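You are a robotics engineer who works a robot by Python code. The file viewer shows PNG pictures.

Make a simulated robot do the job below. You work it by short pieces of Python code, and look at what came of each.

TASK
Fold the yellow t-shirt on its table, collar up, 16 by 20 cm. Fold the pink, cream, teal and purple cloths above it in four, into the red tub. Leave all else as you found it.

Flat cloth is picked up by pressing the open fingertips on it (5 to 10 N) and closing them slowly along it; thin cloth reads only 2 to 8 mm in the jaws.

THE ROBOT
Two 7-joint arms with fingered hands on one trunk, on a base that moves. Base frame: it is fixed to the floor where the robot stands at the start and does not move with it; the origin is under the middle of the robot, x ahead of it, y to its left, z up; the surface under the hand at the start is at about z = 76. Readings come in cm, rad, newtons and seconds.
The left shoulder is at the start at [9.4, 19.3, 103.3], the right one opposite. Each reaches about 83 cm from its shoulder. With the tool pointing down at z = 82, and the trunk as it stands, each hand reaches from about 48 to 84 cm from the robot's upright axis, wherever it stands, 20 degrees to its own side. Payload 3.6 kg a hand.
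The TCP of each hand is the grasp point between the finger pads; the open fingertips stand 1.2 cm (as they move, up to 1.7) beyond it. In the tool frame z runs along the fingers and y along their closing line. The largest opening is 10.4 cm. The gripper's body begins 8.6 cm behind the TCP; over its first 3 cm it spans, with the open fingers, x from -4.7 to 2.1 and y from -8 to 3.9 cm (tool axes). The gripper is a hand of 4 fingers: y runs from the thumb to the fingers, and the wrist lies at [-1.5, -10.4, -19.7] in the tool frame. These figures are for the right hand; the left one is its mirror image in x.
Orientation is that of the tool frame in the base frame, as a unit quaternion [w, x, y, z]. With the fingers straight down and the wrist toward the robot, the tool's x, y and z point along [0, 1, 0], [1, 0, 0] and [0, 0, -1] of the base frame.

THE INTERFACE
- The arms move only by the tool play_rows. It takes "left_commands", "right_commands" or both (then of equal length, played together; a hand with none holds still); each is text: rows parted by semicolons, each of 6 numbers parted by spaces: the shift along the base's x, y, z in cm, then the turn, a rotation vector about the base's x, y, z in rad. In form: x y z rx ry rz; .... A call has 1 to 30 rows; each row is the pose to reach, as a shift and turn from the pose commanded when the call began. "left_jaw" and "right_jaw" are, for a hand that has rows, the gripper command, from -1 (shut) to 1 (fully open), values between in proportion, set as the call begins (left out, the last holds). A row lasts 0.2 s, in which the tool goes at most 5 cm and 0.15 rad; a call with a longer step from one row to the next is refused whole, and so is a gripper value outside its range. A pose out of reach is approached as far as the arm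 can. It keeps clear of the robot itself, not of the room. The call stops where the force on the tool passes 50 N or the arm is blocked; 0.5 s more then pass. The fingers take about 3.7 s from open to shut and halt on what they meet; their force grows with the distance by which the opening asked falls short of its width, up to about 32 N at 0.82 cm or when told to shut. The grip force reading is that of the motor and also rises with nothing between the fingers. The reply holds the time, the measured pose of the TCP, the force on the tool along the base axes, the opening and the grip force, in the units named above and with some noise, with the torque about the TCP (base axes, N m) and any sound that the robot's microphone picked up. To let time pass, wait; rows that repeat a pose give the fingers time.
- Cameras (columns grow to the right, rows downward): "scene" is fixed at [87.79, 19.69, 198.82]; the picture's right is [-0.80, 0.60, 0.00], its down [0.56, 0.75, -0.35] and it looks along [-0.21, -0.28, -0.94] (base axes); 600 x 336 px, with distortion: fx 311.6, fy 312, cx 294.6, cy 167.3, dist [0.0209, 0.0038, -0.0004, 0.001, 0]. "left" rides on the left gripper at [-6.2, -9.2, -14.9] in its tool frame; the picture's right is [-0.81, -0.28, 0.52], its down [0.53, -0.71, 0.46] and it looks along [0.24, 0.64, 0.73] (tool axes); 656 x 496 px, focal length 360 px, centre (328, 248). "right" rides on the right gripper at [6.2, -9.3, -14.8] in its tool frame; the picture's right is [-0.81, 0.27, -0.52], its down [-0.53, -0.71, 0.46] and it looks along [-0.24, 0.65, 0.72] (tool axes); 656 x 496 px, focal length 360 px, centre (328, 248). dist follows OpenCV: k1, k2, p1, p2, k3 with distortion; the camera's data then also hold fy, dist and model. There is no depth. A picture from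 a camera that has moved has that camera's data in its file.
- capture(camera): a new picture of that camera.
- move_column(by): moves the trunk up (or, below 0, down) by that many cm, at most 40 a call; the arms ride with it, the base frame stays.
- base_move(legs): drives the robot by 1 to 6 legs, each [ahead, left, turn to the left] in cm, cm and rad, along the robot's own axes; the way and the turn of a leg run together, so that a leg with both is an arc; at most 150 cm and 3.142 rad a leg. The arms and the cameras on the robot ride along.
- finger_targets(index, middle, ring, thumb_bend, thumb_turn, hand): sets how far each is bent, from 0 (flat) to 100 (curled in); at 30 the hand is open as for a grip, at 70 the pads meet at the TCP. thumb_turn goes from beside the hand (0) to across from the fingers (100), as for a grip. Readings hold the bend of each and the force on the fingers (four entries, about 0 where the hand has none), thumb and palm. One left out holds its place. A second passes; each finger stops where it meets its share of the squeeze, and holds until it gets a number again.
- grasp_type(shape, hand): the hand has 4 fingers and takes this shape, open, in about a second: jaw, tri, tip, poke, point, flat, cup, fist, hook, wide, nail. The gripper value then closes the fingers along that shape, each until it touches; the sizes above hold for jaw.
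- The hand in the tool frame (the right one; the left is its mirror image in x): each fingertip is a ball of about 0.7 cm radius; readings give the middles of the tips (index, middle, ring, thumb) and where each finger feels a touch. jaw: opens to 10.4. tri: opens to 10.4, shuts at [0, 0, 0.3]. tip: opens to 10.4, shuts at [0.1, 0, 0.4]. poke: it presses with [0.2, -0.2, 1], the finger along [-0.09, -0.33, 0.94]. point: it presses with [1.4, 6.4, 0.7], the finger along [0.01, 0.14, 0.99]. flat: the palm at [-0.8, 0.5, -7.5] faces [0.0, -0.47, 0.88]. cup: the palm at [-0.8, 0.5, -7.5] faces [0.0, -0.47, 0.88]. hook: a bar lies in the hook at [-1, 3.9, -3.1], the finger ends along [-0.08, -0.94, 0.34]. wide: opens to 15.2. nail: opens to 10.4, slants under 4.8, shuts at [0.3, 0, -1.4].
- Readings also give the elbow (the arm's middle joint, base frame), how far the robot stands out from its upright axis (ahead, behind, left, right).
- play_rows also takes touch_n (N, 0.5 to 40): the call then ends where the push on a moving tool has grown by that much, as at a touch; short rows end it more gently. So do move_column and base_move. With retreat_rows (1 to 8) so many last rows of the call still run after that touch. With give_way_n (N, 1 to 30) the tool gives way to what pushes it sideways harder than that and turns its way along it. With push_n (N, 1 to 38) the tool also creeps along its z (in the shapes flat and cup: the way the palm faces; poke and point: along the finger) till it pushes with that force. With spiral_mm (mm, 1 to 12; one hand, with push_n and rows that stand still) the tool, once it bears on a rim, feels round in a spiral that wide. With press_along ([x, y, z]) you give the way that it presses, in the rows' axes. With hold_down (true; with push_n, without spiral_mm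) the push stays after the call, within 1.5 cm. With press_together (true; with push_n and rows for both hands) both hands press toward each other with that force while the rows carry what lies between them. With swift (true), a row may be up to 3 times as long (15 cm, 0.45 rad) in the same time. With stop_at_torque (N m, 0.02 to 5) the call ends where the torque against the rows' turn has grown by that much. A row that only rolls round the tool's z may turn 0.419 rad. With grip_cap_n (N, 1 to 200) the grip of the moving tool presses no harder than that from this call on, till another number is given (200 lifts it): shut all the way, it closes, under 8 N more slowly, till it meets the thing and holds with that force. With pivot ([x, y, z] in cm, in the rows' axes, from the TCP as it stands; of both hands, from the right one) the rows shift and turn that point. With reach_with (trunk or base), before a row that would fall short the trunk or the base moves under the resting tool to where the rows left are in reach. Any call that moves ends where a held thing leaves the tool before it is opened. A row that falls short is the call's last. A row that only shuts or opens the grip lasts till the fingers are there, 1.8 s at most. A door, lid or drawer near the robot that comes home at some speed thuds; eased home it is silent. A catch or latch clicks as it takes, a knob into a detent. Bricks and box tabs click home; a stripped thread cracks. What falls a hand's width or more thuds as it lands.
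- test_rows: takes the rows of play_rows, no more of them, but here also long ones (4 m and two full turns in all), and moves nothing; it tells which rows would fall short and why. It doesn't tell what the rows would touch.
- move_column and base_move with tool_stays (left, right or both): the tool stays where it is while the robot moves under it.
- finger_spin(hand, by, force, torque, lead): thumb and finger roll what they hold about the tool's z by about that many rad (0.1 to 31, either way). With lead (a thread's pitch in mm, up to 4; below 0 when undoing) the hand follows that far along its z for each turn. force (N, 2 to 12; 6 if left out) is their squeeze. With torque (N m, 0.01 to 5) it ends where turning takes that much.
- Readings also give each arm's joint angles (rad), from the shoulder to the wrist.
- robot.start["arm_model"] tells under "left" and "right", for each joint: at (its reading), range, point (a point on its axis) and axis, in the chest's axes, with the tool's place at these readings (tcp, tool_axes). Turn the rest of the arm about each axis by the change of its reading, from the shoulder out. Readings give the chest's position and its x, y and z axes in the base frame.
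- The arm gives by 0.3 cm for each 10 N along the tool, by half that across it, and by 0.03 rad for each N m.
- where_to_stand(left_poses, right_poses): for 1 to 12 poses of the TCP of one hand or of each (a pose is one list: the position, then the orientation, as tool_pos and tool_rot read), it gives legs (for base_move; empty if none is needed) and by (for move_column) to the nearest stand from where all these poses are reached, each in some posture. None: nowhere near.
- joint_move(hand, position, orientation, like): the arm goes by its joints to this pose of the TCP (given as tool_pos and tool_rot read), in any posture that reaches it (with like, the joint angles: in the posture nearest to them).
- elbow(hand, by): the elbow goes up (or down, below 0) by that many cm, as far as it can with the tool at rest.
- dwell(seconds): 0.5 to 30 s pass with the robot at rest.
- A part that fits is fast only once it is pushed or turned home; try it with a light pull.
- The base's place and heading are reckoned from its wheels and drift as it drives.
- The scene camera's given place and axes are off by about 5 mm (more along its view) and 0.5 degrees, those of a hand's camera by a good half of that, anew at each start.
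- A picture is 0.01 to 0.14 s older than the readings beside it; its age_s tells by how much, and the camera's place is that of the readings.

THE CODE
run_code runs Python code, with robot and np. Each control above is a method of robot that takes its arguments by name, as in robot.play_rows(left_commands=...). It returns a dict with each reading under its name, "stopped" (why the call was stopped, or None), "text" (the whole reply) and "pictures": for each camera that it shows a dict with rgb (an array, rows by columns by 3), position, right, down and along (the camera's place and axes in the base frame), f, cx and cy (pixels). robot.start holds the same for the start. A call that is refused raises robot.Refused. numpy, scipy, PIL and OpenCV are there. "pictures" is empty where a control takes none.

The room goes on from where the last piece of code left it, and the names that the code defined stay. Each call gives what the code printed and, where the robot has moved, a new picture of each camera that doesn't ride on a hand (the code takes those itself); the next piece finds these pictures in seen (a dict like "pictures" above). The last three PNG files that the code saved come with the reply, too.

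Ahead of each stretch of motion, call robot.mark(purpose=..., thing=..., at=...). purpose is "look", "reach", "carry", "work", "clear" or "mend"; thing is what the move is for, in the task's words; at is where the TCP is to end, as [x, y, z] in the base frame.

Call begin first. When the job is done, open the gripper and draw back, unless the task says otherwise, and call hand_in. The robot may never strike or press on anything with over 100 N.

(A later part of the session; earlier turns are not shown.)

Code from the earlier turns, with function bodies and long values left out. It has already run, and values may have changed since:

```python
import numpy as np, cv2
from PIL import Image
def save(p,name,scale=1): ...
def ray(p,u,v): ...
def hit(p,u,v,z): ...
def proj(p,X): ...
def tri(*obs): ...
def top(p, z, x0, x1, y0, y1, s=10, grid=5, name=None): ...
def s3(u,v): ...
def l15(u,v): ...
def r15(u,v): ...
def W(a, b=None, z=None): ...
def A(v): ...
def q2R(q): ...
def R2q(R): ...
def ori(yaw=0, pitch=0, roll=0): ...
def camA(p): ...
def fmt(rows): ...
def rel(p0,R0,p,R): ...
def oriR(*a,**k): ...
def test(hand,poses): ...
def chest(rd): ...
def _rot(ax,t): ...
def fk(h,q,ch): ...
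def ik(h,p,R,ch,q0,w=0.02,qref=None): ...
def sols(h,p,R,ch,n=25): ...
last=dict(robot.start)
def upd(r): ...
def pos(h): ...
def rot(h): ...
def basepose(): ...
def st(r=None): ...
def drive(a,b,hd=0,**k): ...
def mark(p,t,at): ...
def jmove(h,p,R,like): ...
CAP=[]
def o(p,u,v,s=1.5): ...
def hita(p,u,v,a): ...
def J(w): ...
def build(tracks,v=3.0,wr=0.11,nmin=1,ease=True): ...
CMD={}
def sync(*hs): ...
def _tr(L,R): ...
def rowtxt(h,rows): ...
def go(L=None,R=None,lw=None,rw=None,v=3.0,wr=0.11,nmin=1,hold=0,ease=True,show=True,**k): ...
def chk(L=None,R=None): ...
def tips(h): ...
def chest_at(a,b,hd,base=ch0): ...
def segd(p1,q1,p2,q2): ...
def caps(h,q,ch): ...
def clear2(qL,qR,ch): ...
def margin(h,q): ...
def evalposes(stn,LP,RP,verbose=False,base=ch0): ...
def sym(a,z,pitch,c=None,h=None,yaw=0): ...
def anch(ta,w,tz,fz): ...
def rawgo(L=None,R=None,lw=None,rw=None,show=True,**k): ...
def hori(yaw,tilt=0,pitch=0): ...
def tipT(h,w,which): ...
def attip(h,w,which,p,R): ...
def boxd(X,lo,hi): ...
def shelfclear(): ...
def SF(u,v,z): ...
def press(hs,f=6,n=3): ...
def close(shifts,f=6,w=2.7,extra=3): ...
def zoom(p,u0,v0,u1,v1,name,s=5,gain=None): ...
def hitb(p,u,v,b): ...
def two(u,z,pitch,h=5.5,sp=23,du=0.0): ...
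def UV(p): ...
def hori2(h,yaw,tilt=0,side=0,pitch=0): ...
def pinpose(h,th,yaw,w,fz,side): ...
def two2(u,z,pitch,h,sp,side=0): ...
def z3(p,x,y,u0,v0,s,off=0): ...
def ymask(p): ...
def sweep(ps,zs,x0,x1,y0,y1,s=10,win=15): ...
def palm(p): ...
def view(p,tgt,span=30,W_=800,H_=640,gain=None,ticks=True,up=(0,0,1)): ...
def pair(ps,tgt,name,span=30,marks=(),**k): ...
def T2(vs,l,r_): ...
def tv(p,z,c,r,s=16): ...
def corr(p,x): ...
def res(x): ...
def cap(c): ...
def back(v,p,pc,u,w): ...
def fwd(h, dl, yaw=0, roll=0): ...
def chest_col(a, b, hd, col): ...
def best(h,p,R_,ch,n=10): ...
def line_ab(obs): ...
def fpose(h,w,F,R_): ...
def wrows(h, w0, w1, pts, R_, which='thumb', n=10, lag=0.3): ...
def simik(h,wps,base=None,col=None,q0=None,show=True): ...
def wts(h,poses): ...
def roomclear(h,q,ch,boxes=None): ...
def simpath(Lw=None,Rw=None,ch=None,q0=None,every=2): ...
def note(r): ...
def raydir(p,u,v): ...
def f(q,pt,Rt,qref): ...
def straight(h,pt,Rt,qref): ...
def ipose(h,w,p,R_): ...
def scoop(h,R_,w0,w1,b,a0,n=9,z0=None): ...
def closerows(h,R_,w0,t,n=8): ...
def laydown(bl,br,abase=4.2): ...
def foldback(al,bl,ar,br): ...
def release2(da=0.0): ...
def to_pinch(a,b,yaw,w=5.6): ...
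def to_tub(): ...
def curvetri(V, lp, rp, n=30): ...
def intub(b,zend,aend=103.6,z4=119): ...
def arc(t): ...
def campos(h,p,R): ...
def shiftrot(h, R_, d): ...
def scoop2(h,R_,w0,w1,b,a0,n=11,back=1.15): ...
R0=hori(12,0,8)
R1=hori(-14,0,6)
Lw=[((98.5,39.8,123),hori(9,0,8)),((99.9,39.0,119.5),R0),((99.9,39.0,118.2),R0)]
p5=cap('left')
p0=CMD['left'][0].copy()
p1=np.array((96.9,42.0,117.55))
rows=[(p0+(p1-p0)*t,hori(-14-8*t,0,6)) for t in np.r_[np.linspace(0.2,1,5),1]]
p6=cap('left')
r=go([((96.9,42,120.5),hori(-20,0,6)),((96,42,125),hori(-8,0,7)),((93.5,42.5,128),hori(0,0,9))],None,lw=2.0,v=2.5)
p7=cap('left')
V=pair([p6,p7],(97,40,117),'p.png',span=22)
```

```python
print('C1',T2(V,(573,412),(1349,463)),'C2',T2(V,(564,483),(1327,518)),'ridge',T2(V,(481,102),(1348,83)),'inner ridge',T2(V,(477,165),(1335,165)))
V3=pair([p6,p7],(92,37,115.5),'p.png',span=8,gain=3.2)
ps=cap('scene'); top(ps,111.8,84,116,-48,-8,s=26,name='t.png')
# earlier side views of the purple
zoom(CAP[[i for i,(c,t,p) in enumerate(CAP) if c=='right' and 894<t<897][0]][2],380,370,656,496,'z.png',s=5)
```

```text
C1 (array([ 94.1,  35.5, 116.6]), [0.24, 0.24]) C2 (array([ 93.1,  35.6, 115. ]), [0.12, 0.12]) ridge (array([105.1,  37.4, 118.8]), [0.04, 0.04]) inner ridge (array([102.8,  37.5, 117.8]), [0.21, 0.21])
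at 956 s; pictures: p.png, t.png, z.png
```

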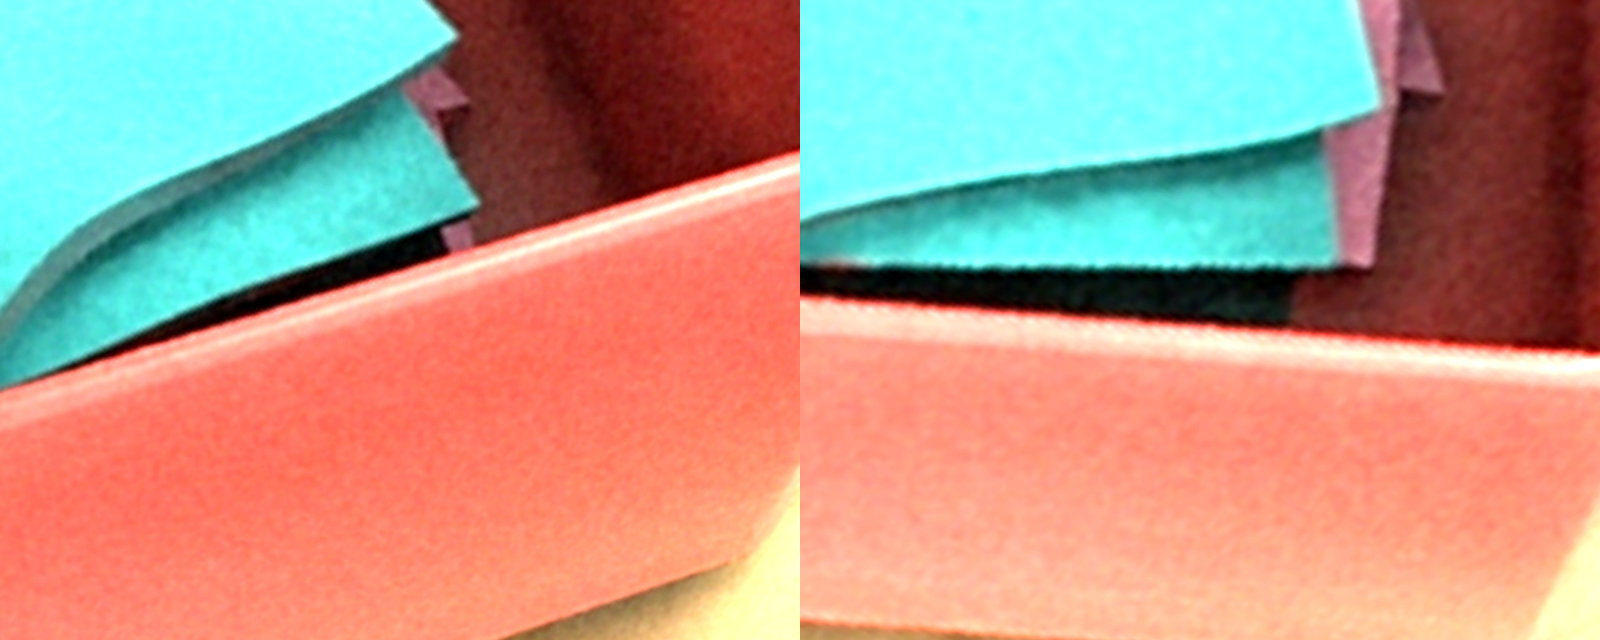

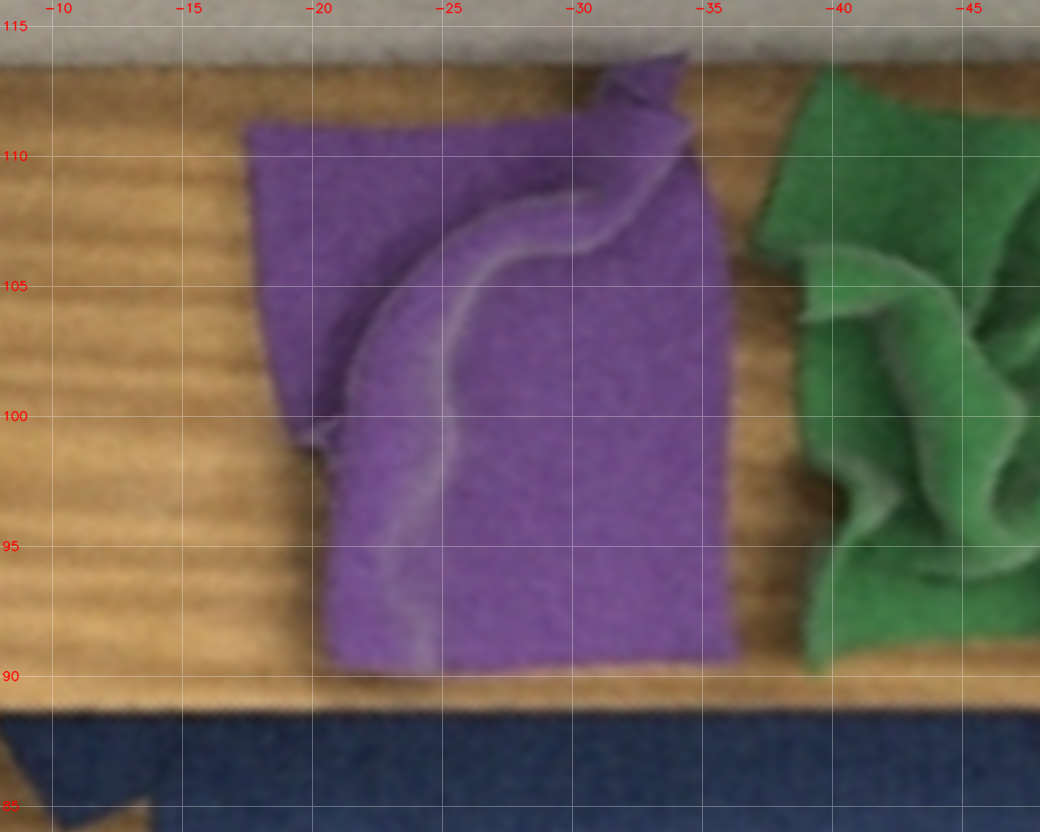

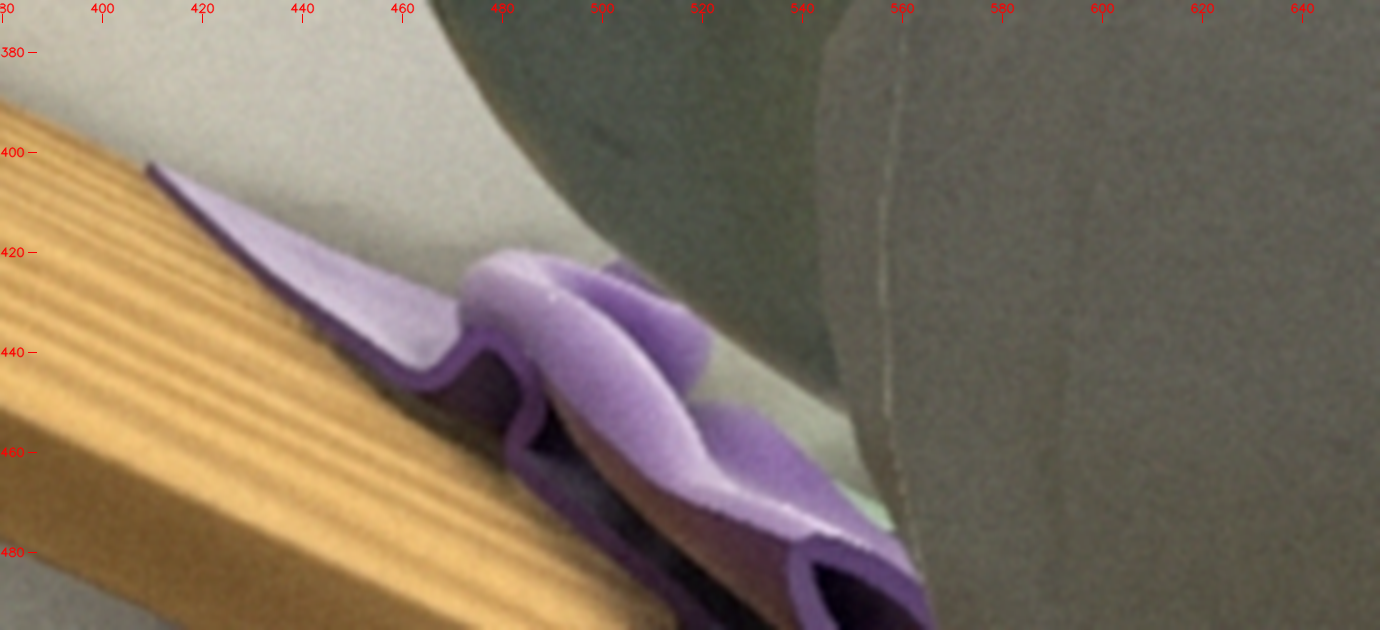

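```python
idx=[(i,c,t) for i,(c,t,p) in enumerate(CAP) if c!='scene' and 870<t<900]; print(idx)
ims=[]
for i,c,t in idx:
    p=CAP[i][2]; uv=proj(p,(89.5,-24,112.5))
    if 10<uv[0]<646 and 10<uv[1]<486:
        v=view(p,(89.5,-24,112.5),16,520,330); im=v['rgb'].copy(); cv2.putText(im,'%d %s'%(i,c),(5,15),0,0.5,(255,0,0),1); ims.append(im)
while len(ims)%3: ims.append(np.zeros_like(ims[0]))
Image.fromarray(np.vstack([np.hstack(ims[i:i+3]) for i in range(0,len(ims),3)])).save('o.png')
```

```text
[(438, 'left', 876.3), (439, 'right', 876.3), (441, 'left', 880.2), (442, 'right', 880.2), (444, 'left', 882.9), (445, 'right', 882.9), (447, 'left', 886.0), (448, 'right', 886.0), (450, 'left', 889.4), (451, 'right', 889.4), (453, 'left', 895.4), (454, 'right', 895.4), (456, 'left', 897.9), (457, 'right', 897.9)]
at 956 s; pictures: o.png
```

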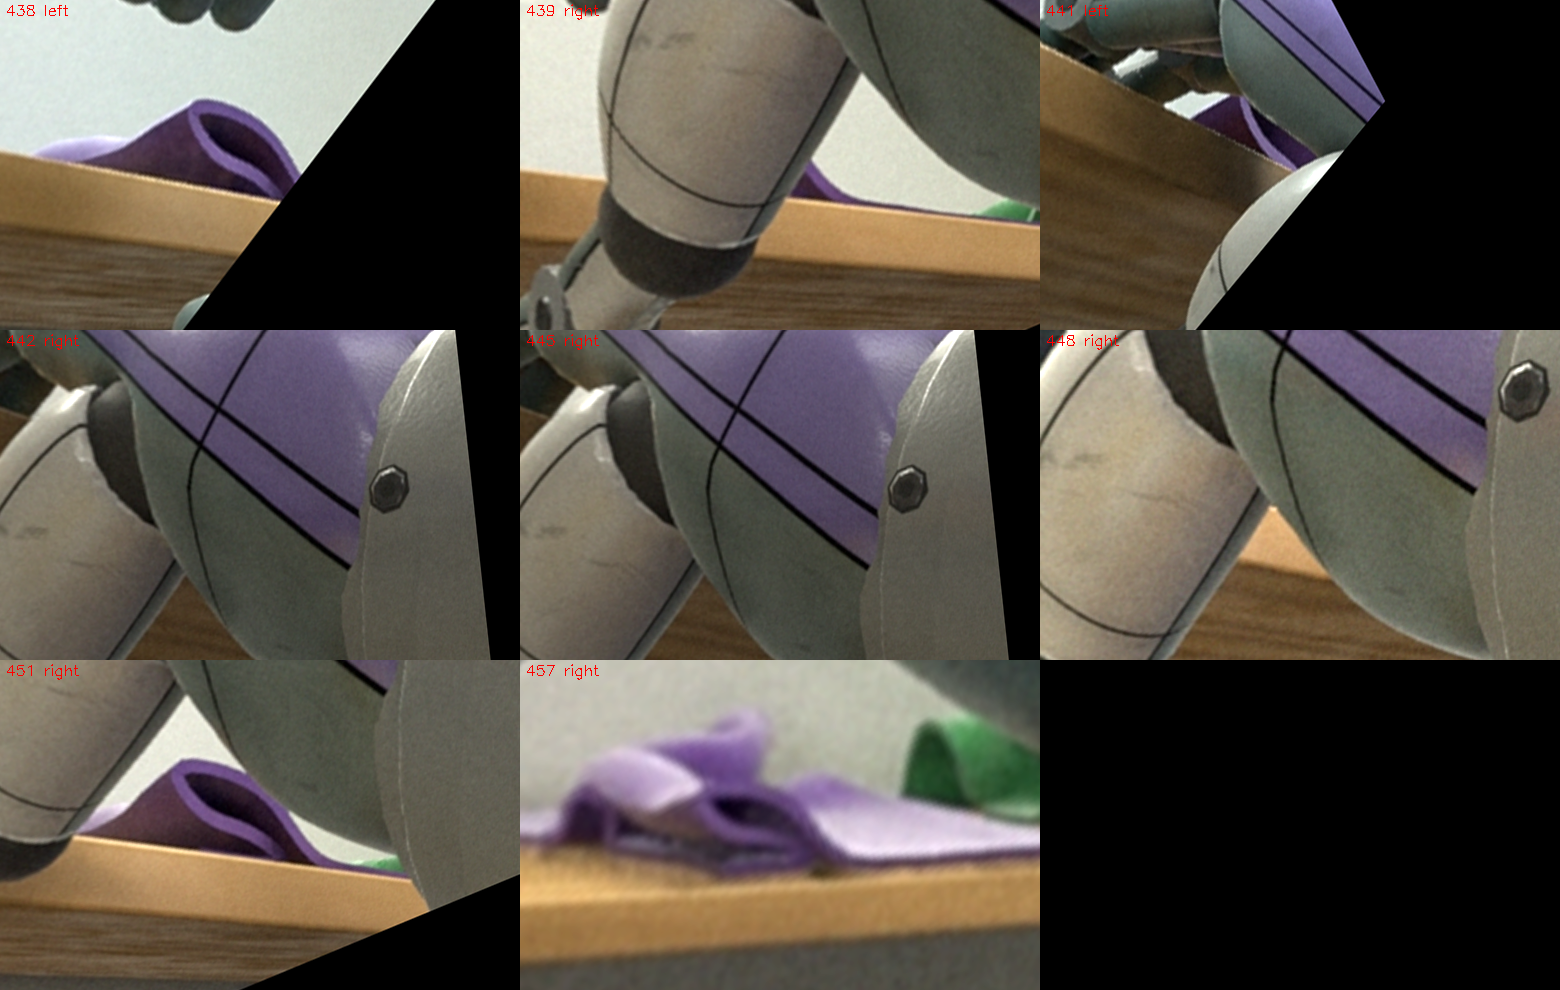

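```python
top(ps,0,-70,70,-100,60,s=6,grid=10,name='t.png')
top(ps,75,-50,70,-100,60,s=6,grid=10,name='t2.png')
p451=CAP[451][2]; p457=CAP[457][2]; p438=CAP[438][2]
V=pair([p451,p457],(89.5,-24,112.5),'p.png',span=12,W_=800,H_=450)
```

```text
at 956 s; pictures: t.png, t2.png, p.png
```

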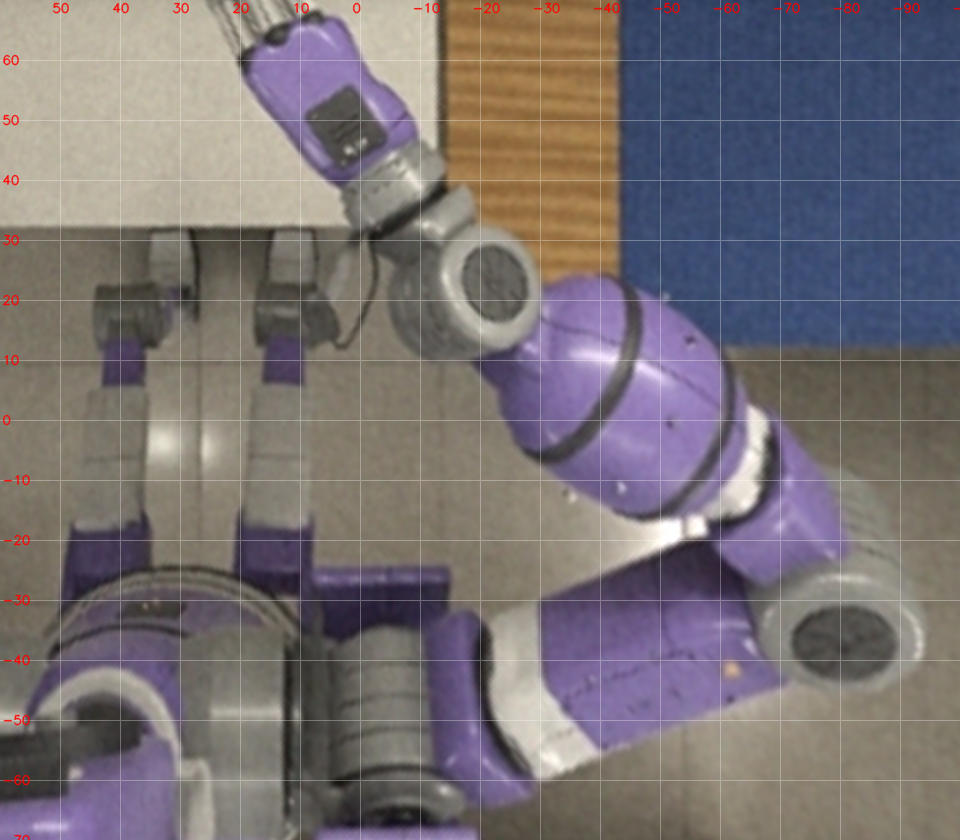

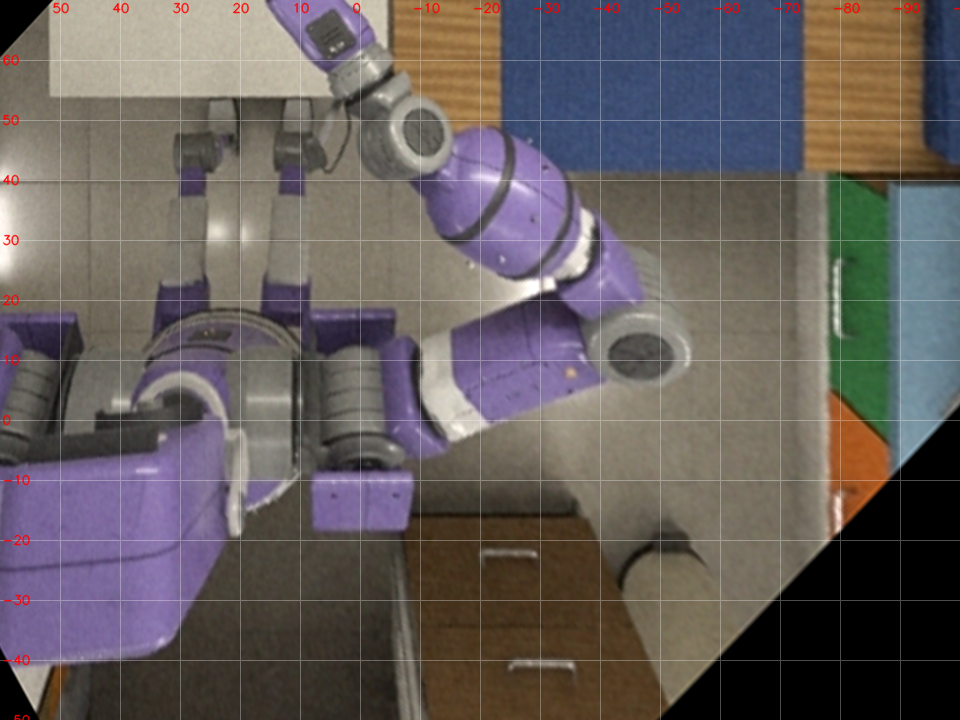

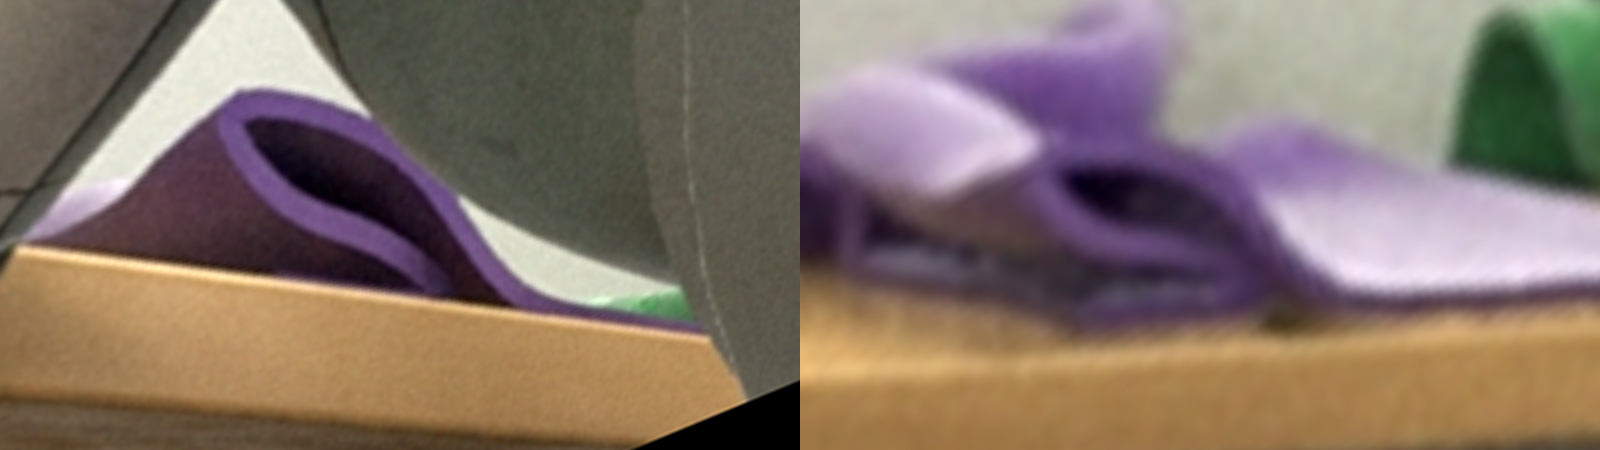

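```python
mark('reach','purple cloth',(102.5,-19.4,114))
r=drive(24.0,13.2,0); note(r); sync(); st(r)
w=2.0
for yw in (20,10,0):
    RR=fwd('right',52,yw,0)
    Rw=[((90,-9,121.5),fwd('right',50,26,0)),attip('right',w,'thumb',(98.5,-18,118),RR),attip('right',w,'thumb',(101.2,-19.8,114.8),RR),attip('right',w,'thumb',(101.3,-19.9,113.0),RR),attip('right',w,'thumb',(101.3,-19.9,112.0),RR)]
    print(yw); r=chk(None,Rw)
    if 'every row' in r['text']: break
qq=simpath(None,Rw,every=4)
```

```text
t 958.0 base [24.18 13.57  0.  ] trunk [-40.5, 13.2]
  left [ 93.87  33.48 127.93] F [ 0.4  1.1 -0.6] w 2.07 g 0.1 ff [0.0, 0.1, 0.1, 0.0, 0.0, 0.0] q [ 2.54  0.46 -1.46  0.87  1.38 -1.36  0.42] el [ 57.  44. 131.]
  right [ 82.23   3.21 123.  ] F [-0.3  0.3  1.1] w 3.07 g 0.0 ff [0.0, 0.0, 0.1, 0.1, 0.0, 0.0] q [ 2.64  1.03 -1.83  2.01  1.03 -0.49  0.94] el [ 47. -31. 127.]
20
every row is in reach
right [ 83.   2. 123.] [ 2.65  1.05 -1.85  1.99  1.07 -0.47  0.88] 0.0 0.0 (11.2, 'shelf', 3)
right [ 91. -10. 121.] [ 2.58  1.06 -1.89  1.62  1.61 -0.38  0.22] 0.0 0.0 (8.5, 'shelf', 3)
right [102. -19. 118.] [ 2.22  0.79 -1.52  0.86  2.11 -0.54 -0.57] 0.0 0.0 (4.7, 'shelf', 3)
right [102. -19. 113.] [ 2.11  0.78 -1.46  0.82  2.17 -0.51 -0.69] 0.0 0.0 (0.5, 'shelf', 3)
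at 958 s; pictures: scene
```

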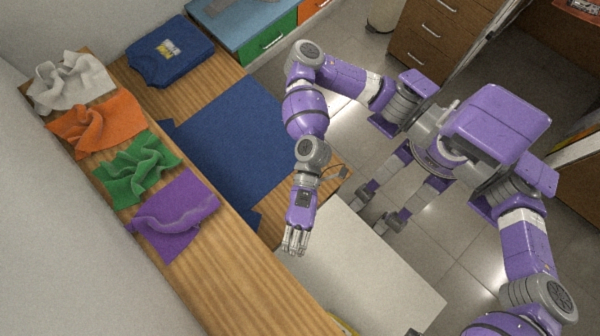

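```python
Lw=[((87,26,124),hori(-5,0,35)),((81.5,22,119),fwd('left',35,-15,0)),((80,20,115),fwd('left',20,-16,0))]
r=chk(Lw,Rw[:3])
if 'every row' in r['text']:
    r=go(Lw,Rw[:3],lw=5.0,rw=w,v=3.2); note(r)
    print(tips('right').round(1))
    R=cap('right'); L=cap('left'); S=cap('scene')
    save(R,'r.png',1.4); top(R,111.6,86,114,-40,-10,s=28,grid=2,name='t.png'); top(S,111.6,84,116,-42,-5,s=22,name='s.png')
```

```text
every row is in reach
t 961.3 base [24.19 13.55  0.  ] trunk [-40.5, 13.2]
  left [ 80.    20.09 114.96] F [-0.6  0.5  0.3] w 4.96 g 0.1 ff [0.0, 0.1, 0.1, 0.0, 0.0, 0.0] q [ 1.9   0.92 -1.61  2.34 -0.53 -1.19  1.76] el [ 52.  56. 114.]
  right [102.37 -19.3  116.14] F [-0.3  0.4  0.7] w 2.19 g 0.1 ff [0.0, 0.0, 0.0, 0.0, 0.0, 0.0] q [ 2.17  0.77 -1.48  0.8   2.13 -0.55 -0.65] el [ 55. -25. 120.]
NOTE: ["left joints allow a turn about the tool's z of: [1.745, -2.094]", "right joints allow a turn about the tool's z of: [0.0, -0.175]"]
[[103.7 -18.2 116.8]
 [104.2 -19.8 116.8]
 [104.6 -21.5 117.1]
 [101.1 -19.7 114.8]]
at 961 s; pictures: scene, r.png, t.png, s.png
```

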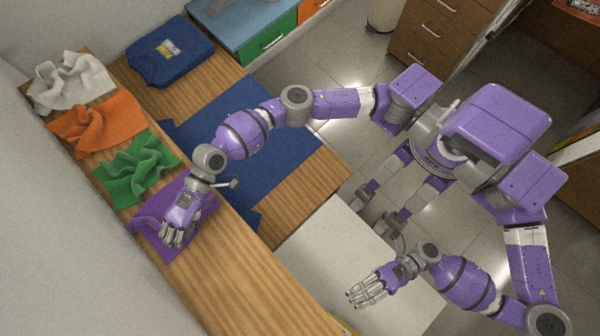

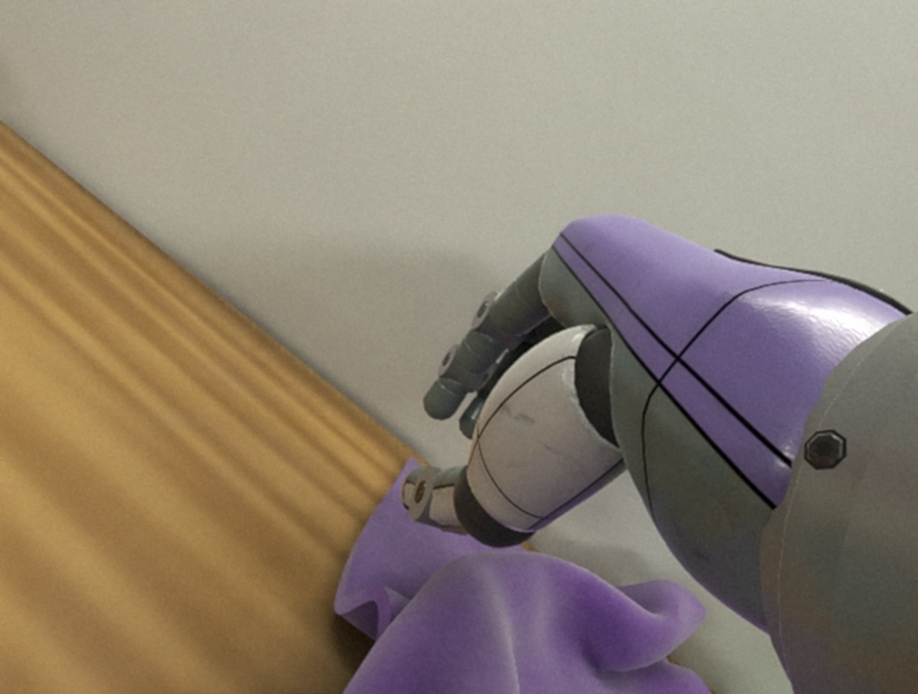

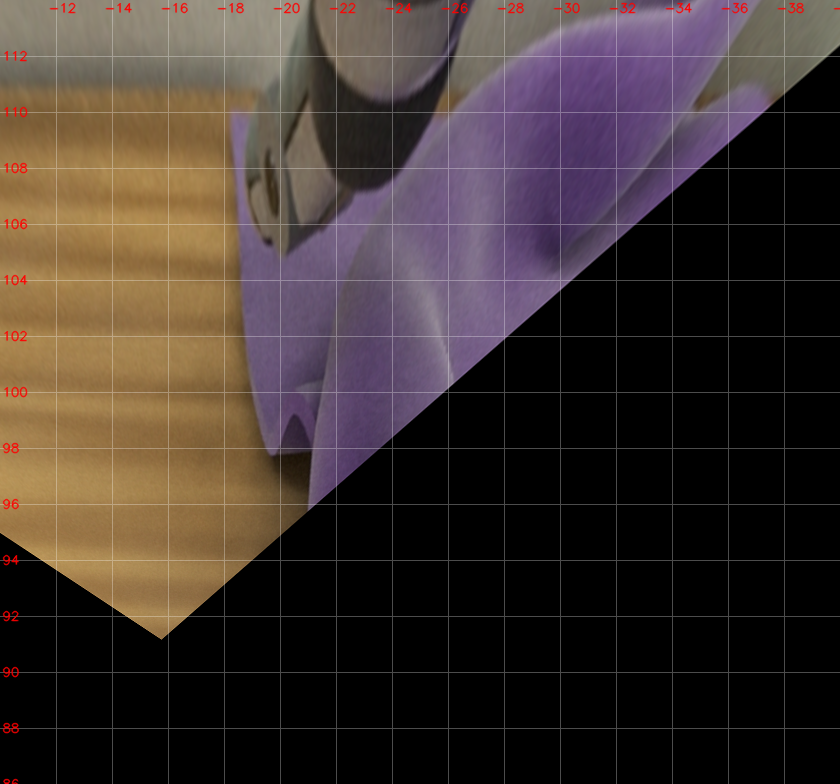

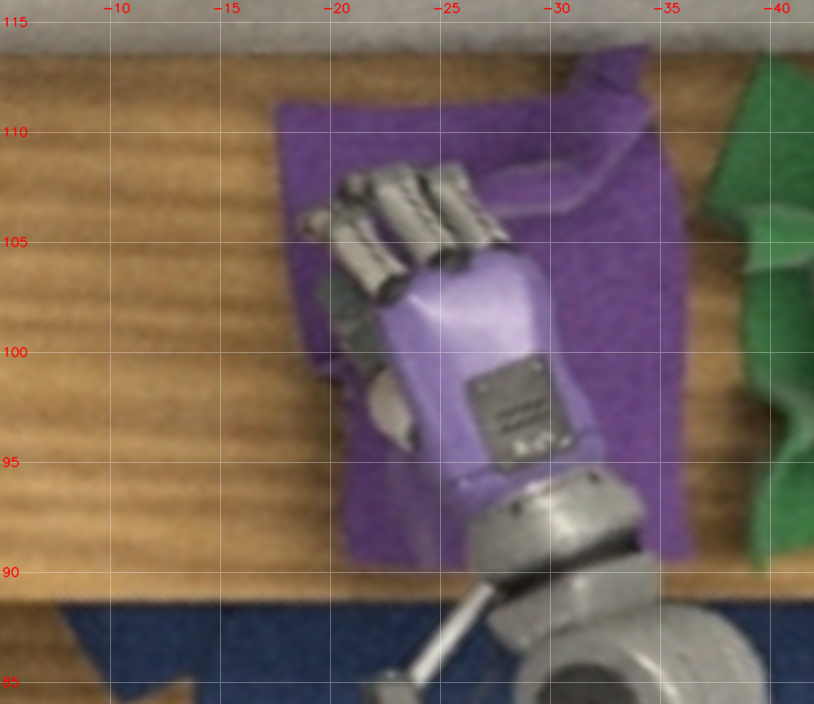

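```python
for dl,yw in ((58,10),(55,12),(52,15)):
    RR=fwd('right',dl,yw,0)
    Rw=[attip('right',w,'thumb',(101.7,-20.1,112.9),RR),attip('right',w,'thumb',(101.7,-20.1,111.6),RR),attip('right',w,'thumb',(100.7,-10,112.0),RR),attip('right',w,'thumb',(100,1,112.0),RR)]
    r=chk(None,Rw)
    if 'every row' in r['text']: break
print(dl,yw)
if 'every row' in r['text']:
    r=go(None,Rw[:1],v=1.2,show=False)
    r=go(None,Rw[1:2],v=0.25,touch_n=2.0,ease=False,show=False); st(); print(tips('right').round(2))
    mark('work','purple cloth',(101,1.5,113.4))
    p=pos('right').copy()
    r=go(None,[(p+[0,0.5,-0.1],RR),(p+[-1.0,10,-0.1],RR)],v=1.5); note(r)
    R=cap('right'); L=cap('left'); S=cap('scene')
    Image.fromarray(np.hstack([L['rgb'],R['rgb']])).save('lr.png'); top(S,111.6,84,116,-42,5,s=22,name='s.png')
```

```text
every row is in reach
58 10
t: 963.7
left_tool_pos: [77.01, 29.51, 114.99]
left_tool_rot: [0.438, 0.623, 0.531, 0.372]
left_wrist_force: [-0.3, 0.3, 0.4]
left_torque: [0.02, 0.04, -0.07]
left_width: 4.96
left_grip_force: 0.0
left_shape: jaw
left_bend: [51.0, 51.0, 51.0, 50.0, 100.0]
left_finger forces: [0.0, 0.0, 0.0, 0.1, 0.0, 0.1]
left_fingertips: [[-0.62, 3.2, 0.42], [1.07, 3.23, 0.45], [2.63, 3.28, -0.03], [-0.06, -3.32, 0.25]]
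left_joint angles: [1.89, 0.916, -1.613, 2.335, -0.536, -1.189, 1.759]
left_elbow: [45.3, 61.5, 114.0]
right_tool_pos: [104.62, -7.32, 113.35]
right_tool_rot: [0.164, 0.572, 0.773, 0.22]
right
t 963.7 base [24.19 13.55  0.  ] trunk [-40.8, 12.8]
  left [ 79.99  20.08 114.99] F [-0.3  0.3  0.4] w 4.96 g 0.0 ff [0.0, 0.0, 0.0, 0.1, 0.0, 0.1] q [ 1.89  0.92 -1.61  2.34 -0.54 -1.19  1.76] el [ 52.  56. 114.]
  right [102.99 -19.79 113.35] F [0.2 0.9 2.4] w 2.08 g 0.1 ff [0.1, 0.0, 0.1, 0.0, 0.0, 0.1] q [ 2.28  0.74 -1.8   0.87  1.9  -0.43 -0.16] el [ 55. -25. 123.]
[[104.55 -18.94 113.88]
 [104.81 -20.58 113.82]
 [104.89 -22.29 114.17]
 [101.72 -20.06 112.11]]
t 965.9 base [24.19 13.55  0.  ] trunk [-40.8, 12.8]
  left [ 79.97  20.07 115.  ] F [-0.8  0.6  0.6] w 4.96 g 0.1 ff [0.0, 0.0, 0.1, 0.0, 0.0, 0.0] q [ 1.89  0.92 -1.61  2.33 -0.54 -1.19  1.76] el [ 52.  56. 114.]
  right [101.98  -9.9  113.34] F [-0.  -1.   4.5] w 2.05 g 0.0 ff [0.0, 0.1, 0.0, 0.0, 0.0, 0.0] q [ 2.44  0.67 -2.06  1.16  1.31 -0.35  0.68] el [ 56. -23. 126.]
NOTE: ["right joints allow a turn about the tool's z of: [0.0, 0.0]"]
at 966 s; pictures: scene, lr.png, s.png
```

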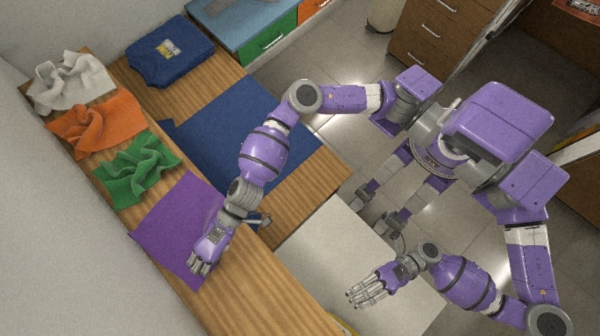

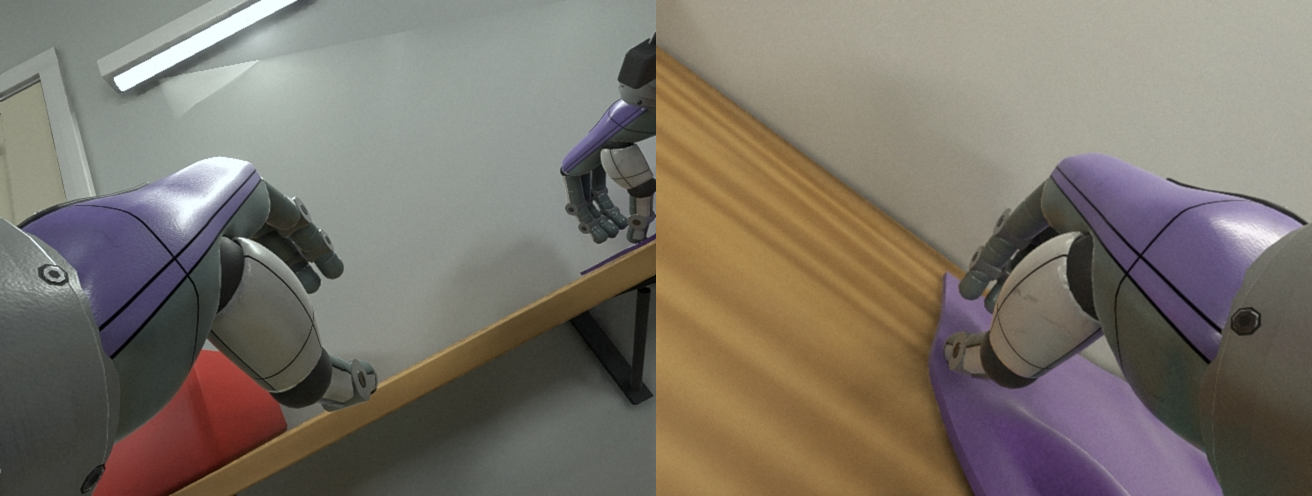

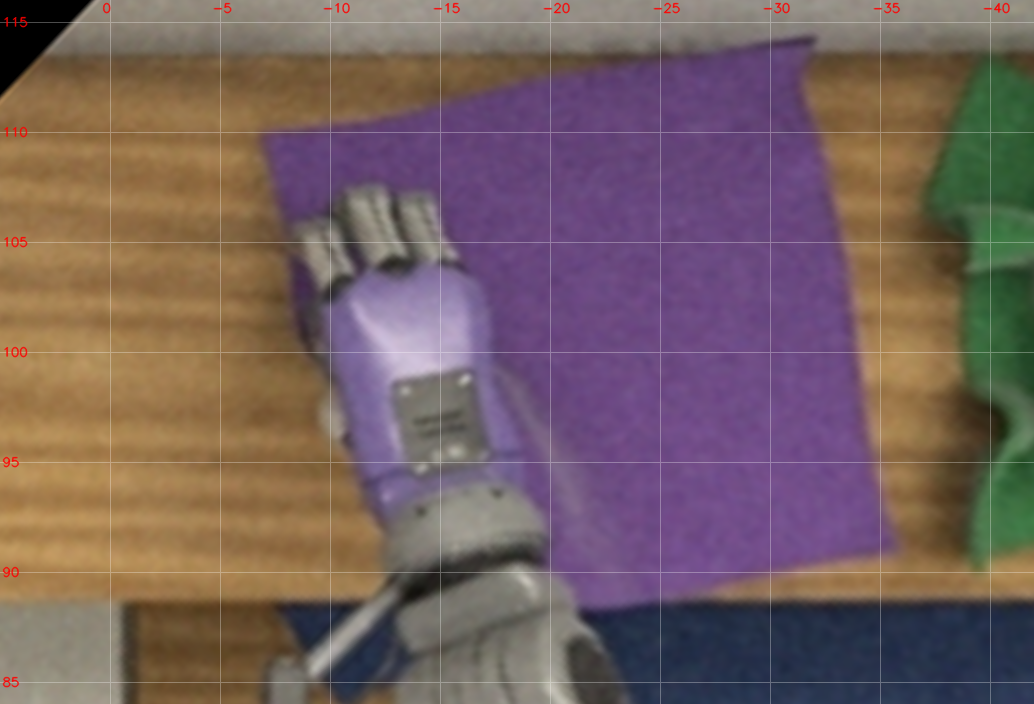

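```python
t0=tips('right')[3].copy(); print(t0)
RR2=fwd('right',56,4,0)
Rw=[attip('right',w,'thumb',t0+[0.1,1.0,0.0],RR),attip('right',w,'thumb',t0+[0.7,9,0.02],fwd('right',57,8,0)),attip('right',w,'thumb',t0+[1.3,18,0.02],RR2)]
Lw=[((80,20.3,115),CMD['left'][1]),((79.5,22,115),CMD['left'][1]),((79,24,115),CMD['left'][1])]
r=chk(None,Rw); qq=simpath(None,Rw,every=3)
```

```text
[100.7068929  -10.16776957 112.09601248]
every row is in reach
right [102.  -8. 113.] [ 2.43  0.64 -2.05  1.16  1.24 -0.36  0.76] 0.0 0.0 (0.6, 'shelf', 3)
right [103.   1. 113.] [ 2.37  0.48 -1.95  1.18  0.88 -0.55  1.15] 0.0 0.0 (0.6, 'shelf', 3)
right [103.   8. 113.] [ 2.35  0.29 -1.92  1.1   0.78 -0.69  1.31] 0.0 0.0 (0.6, 'shelf', 3)
at 966 s; pictures: scene
```

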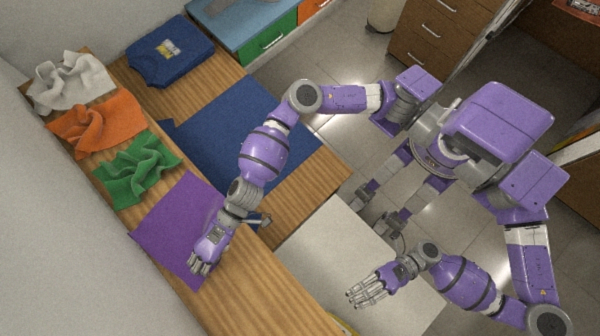

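```python
mark('work','purple cloth',Rw[-1][0])
r=go(None,Rw,v=2.0); note(r)
R=cap('right'); L=cap('left'); S=cap('scene')
Image.fromarray(np.hstack([L['rgb'],R['rgb']])).save('lr.png'); top(S,111.6,80,116,-26,20,s=22,name='s.png')
v=view(L,(89,2,111.5),22,900,500); Image.fromarray(v['rgb']).save('v.png')
```

```text
t 968.4 base [24.19 13.55  0.  ] trunk [-40.8, 12.8]
  left [ 79.99  20.07 115.01] F [-0.5  0.4  0.8] w 4.96 g 0.1 ff [0.0, 0.1, 0.0, 0.1, 0.0, 0.0] q [ 1.89  0.92 -1.61  2.34 -0.53 -1.19  1.76] el [ 52.  56. 114.]
  right [103.35   7.89 113.43] F [-0.2 -0.4  2.7] w 2.11 g 0.0 ff [0.0, 0.0, 0.0, 0.0, 0.0, 0.0] q [ 2.36  0.29 -1.93  1.1   0.79 -0.69  1.31] el [ 61. -12. 126.]
NOTE: ["right joints allow a turn about the tool's z of: [1.047, -0.349]"]
at 968 s; pictures: scene, lr.png, s.png, v.png
```

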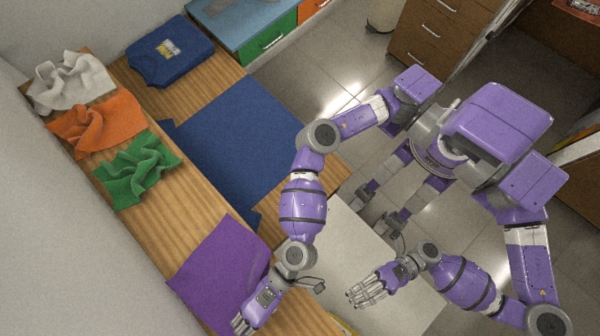

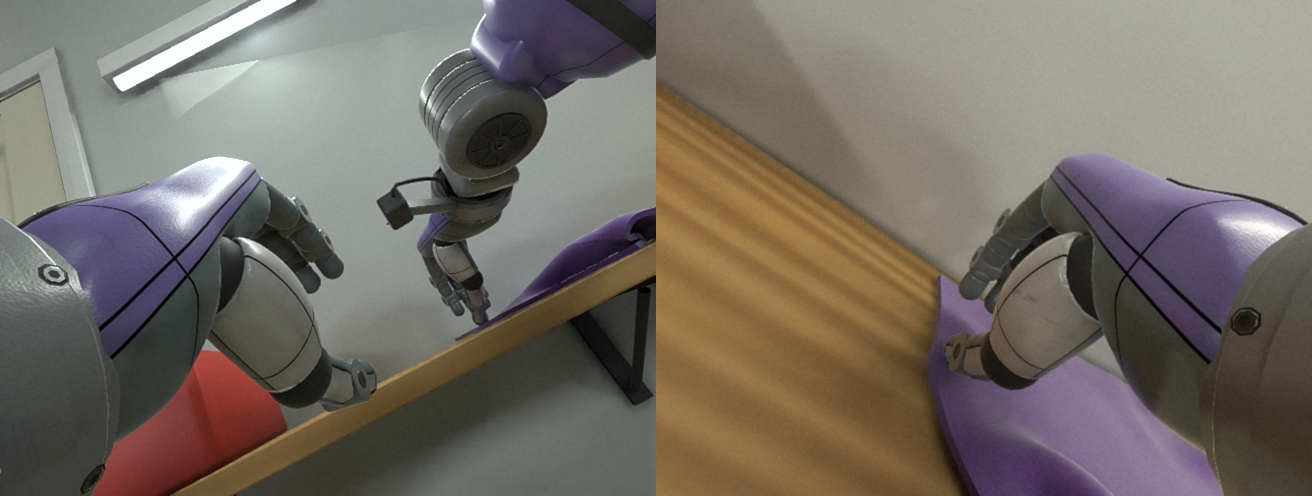

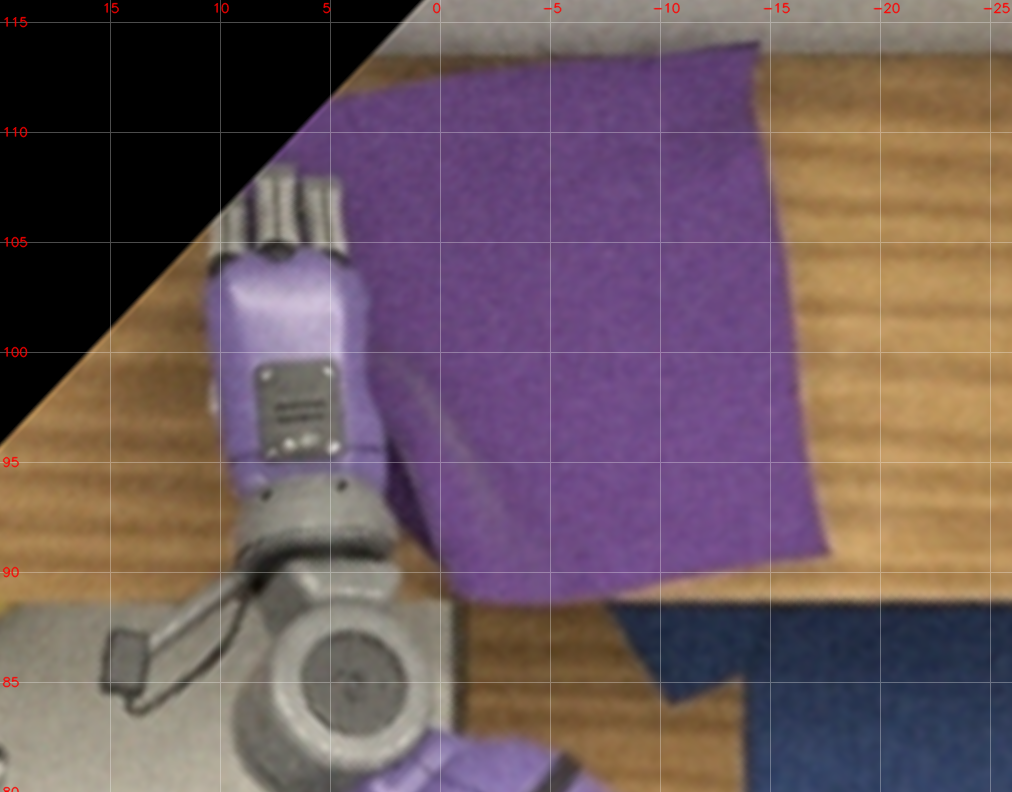

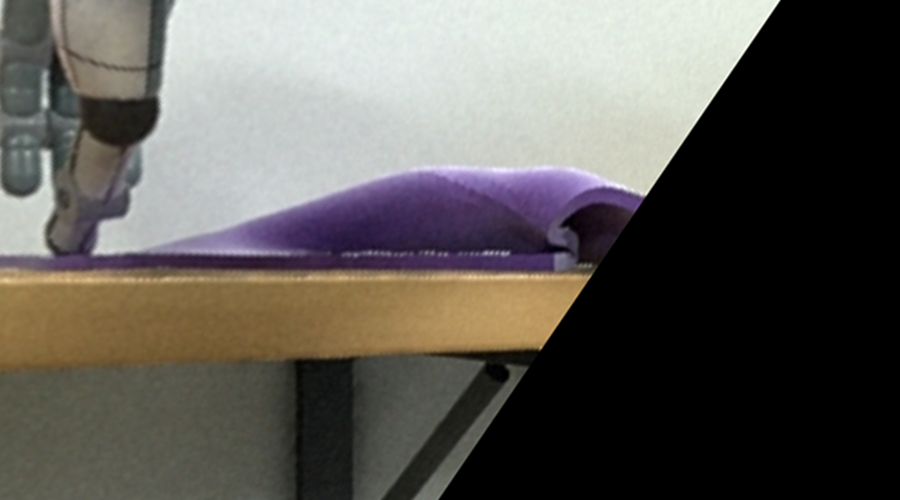

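```python
w=7.0
RL=fwd('left',12,-18,0); RR=fwd('right',12,10,0)
p=pos('right')
Rw=[(p+[-1.5,-1,4.5],RR2),((92,-3,120),fwd('right',48,8,0)),((82.5,-11,118),fwd('right',32,10,0)),((81,-14.5,113),fwd('right',17,10,0)),ipose('right',w,(85,-14.5,115),RR)]
Lw=[((80,19.8,115),fwd('left',20,-16,0)),((80,17.5,114.7),fwd('left',19,-16,0)),((80.3,12,113.5),fwd('left',16,-17,0)),((81.3,7,112),fwd('left',13,-18,0)),ipose('left',w,(85,4.5,115),RL)]
qq=simpath(Lw,Rw,every=4); r=chk(Lw,Rw)
if 'every row' in r['text']:
    mark('reach','purple cloth',Rw[-1][0])
    r=go(Lw,Rw,lw=w,rw=w,v=3.2); note(r)
    S=cap('scene'); top(S,111.6,80,116,-24,16,s=24,name='s.png')
    L=cap('left'); R=cap('right'); V=pair([L,R],(90,-2,111.8),'p.png',span=18,W_=800,H_=500)
    print(tips('left').round(1)); print(tips('right').round(1))
```

```text
left [ 80.  20. 115.] [ 1.9   0.91 -1.61  2.34 -0.53 -1.19  1.75] 0.0 0.0 (7.5, 'shelf', 3)
left [ 80.  18. 115.] [ 1.88  0.85 -1.62  2.32 -0.55 -1.24  1.74] 0.0 0.0 (7.4, 'shelf', 3)
left [ 80.  12. 114.] [ 1.83  0.64 -1.64  2.2  -0.65 -1.33  1.73] 0.0 0.0 (6.6, 'shelf', 3)
left [ 84.   5. 111.] [ 1.78  0.39 -1.67  1.88 -0.8  -1.3   1.83] 0.0 0.0 (2.4, 'shelf', 3)
right [103.   8. 115.] [ 2.39  0.3  -1.93  1.11  0.83 -0.7   1.28] 0.0 0.0 (2.4, 'shelf', 3)
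right [ 94.  -1. 120.] [ 2.53  0.75 -1.89  1.69  0.64 -0.77  1.37] 0.0 0.0 (7.0, 'shelf', 3)
right [ 83. -11. 118.] [ 2.38  1.37 -1.84  2.23 -0.03 -0.68  1.66] 0.0 0.0 (7.5, 'shelf', 3)
right [ 84. -15. 111.] [ 2.02  1.33 -1.97  2.   -1.17 -0.96  2.53] 0.0 0.0 (2.8, 'shelf', 3)
every row is in reach
t 972.0 base [24.19 13.55  0.  ] trunk [-40.8, 12.8]
  left [ 84.01   5.53 110.97] F [-0.8  0.7  0.9] w 6.83 g 0.0 ff [0.0, 0.0, 0.1, 0.0, 0.0, 0.1] q [ 1.76  0.39 -1.66  1.88 -0.82 -1.29  1.83] el [ 60.  42. 109.]
  right [ 83.93 -15.3  110.9 ] F [0.1 1.5 1.2] w 6.86 g 0.1 ff [0.0, 0.1, 0.0, 0.0, 0.0, 0.1] q [ 2.    1.33 -1.94  2.   -1.18 -0.97  2.53] el [ 41. -35. 116.]
NOTE: ["left joints allow a turn about the tool's z of: [2.443, -2.618]", "right joints allow a turn about the tool's z of: [2.793, -1.222]"]
[[ 85.    4.6 115. ]
 [ 85.5   6.2 115. ]
 [ 85.6   7.8 115. ]
 [ 83.5   5.7 106.7]]
[[ 85.  -14.6 115. ]
 [ 85.4 -16.2 115. ]
 [ 85.4 -17.9 115.1]
 [ 83.3 -15.4 106.6]]
at 972 s; pictures: scene, s.png, p.png
```

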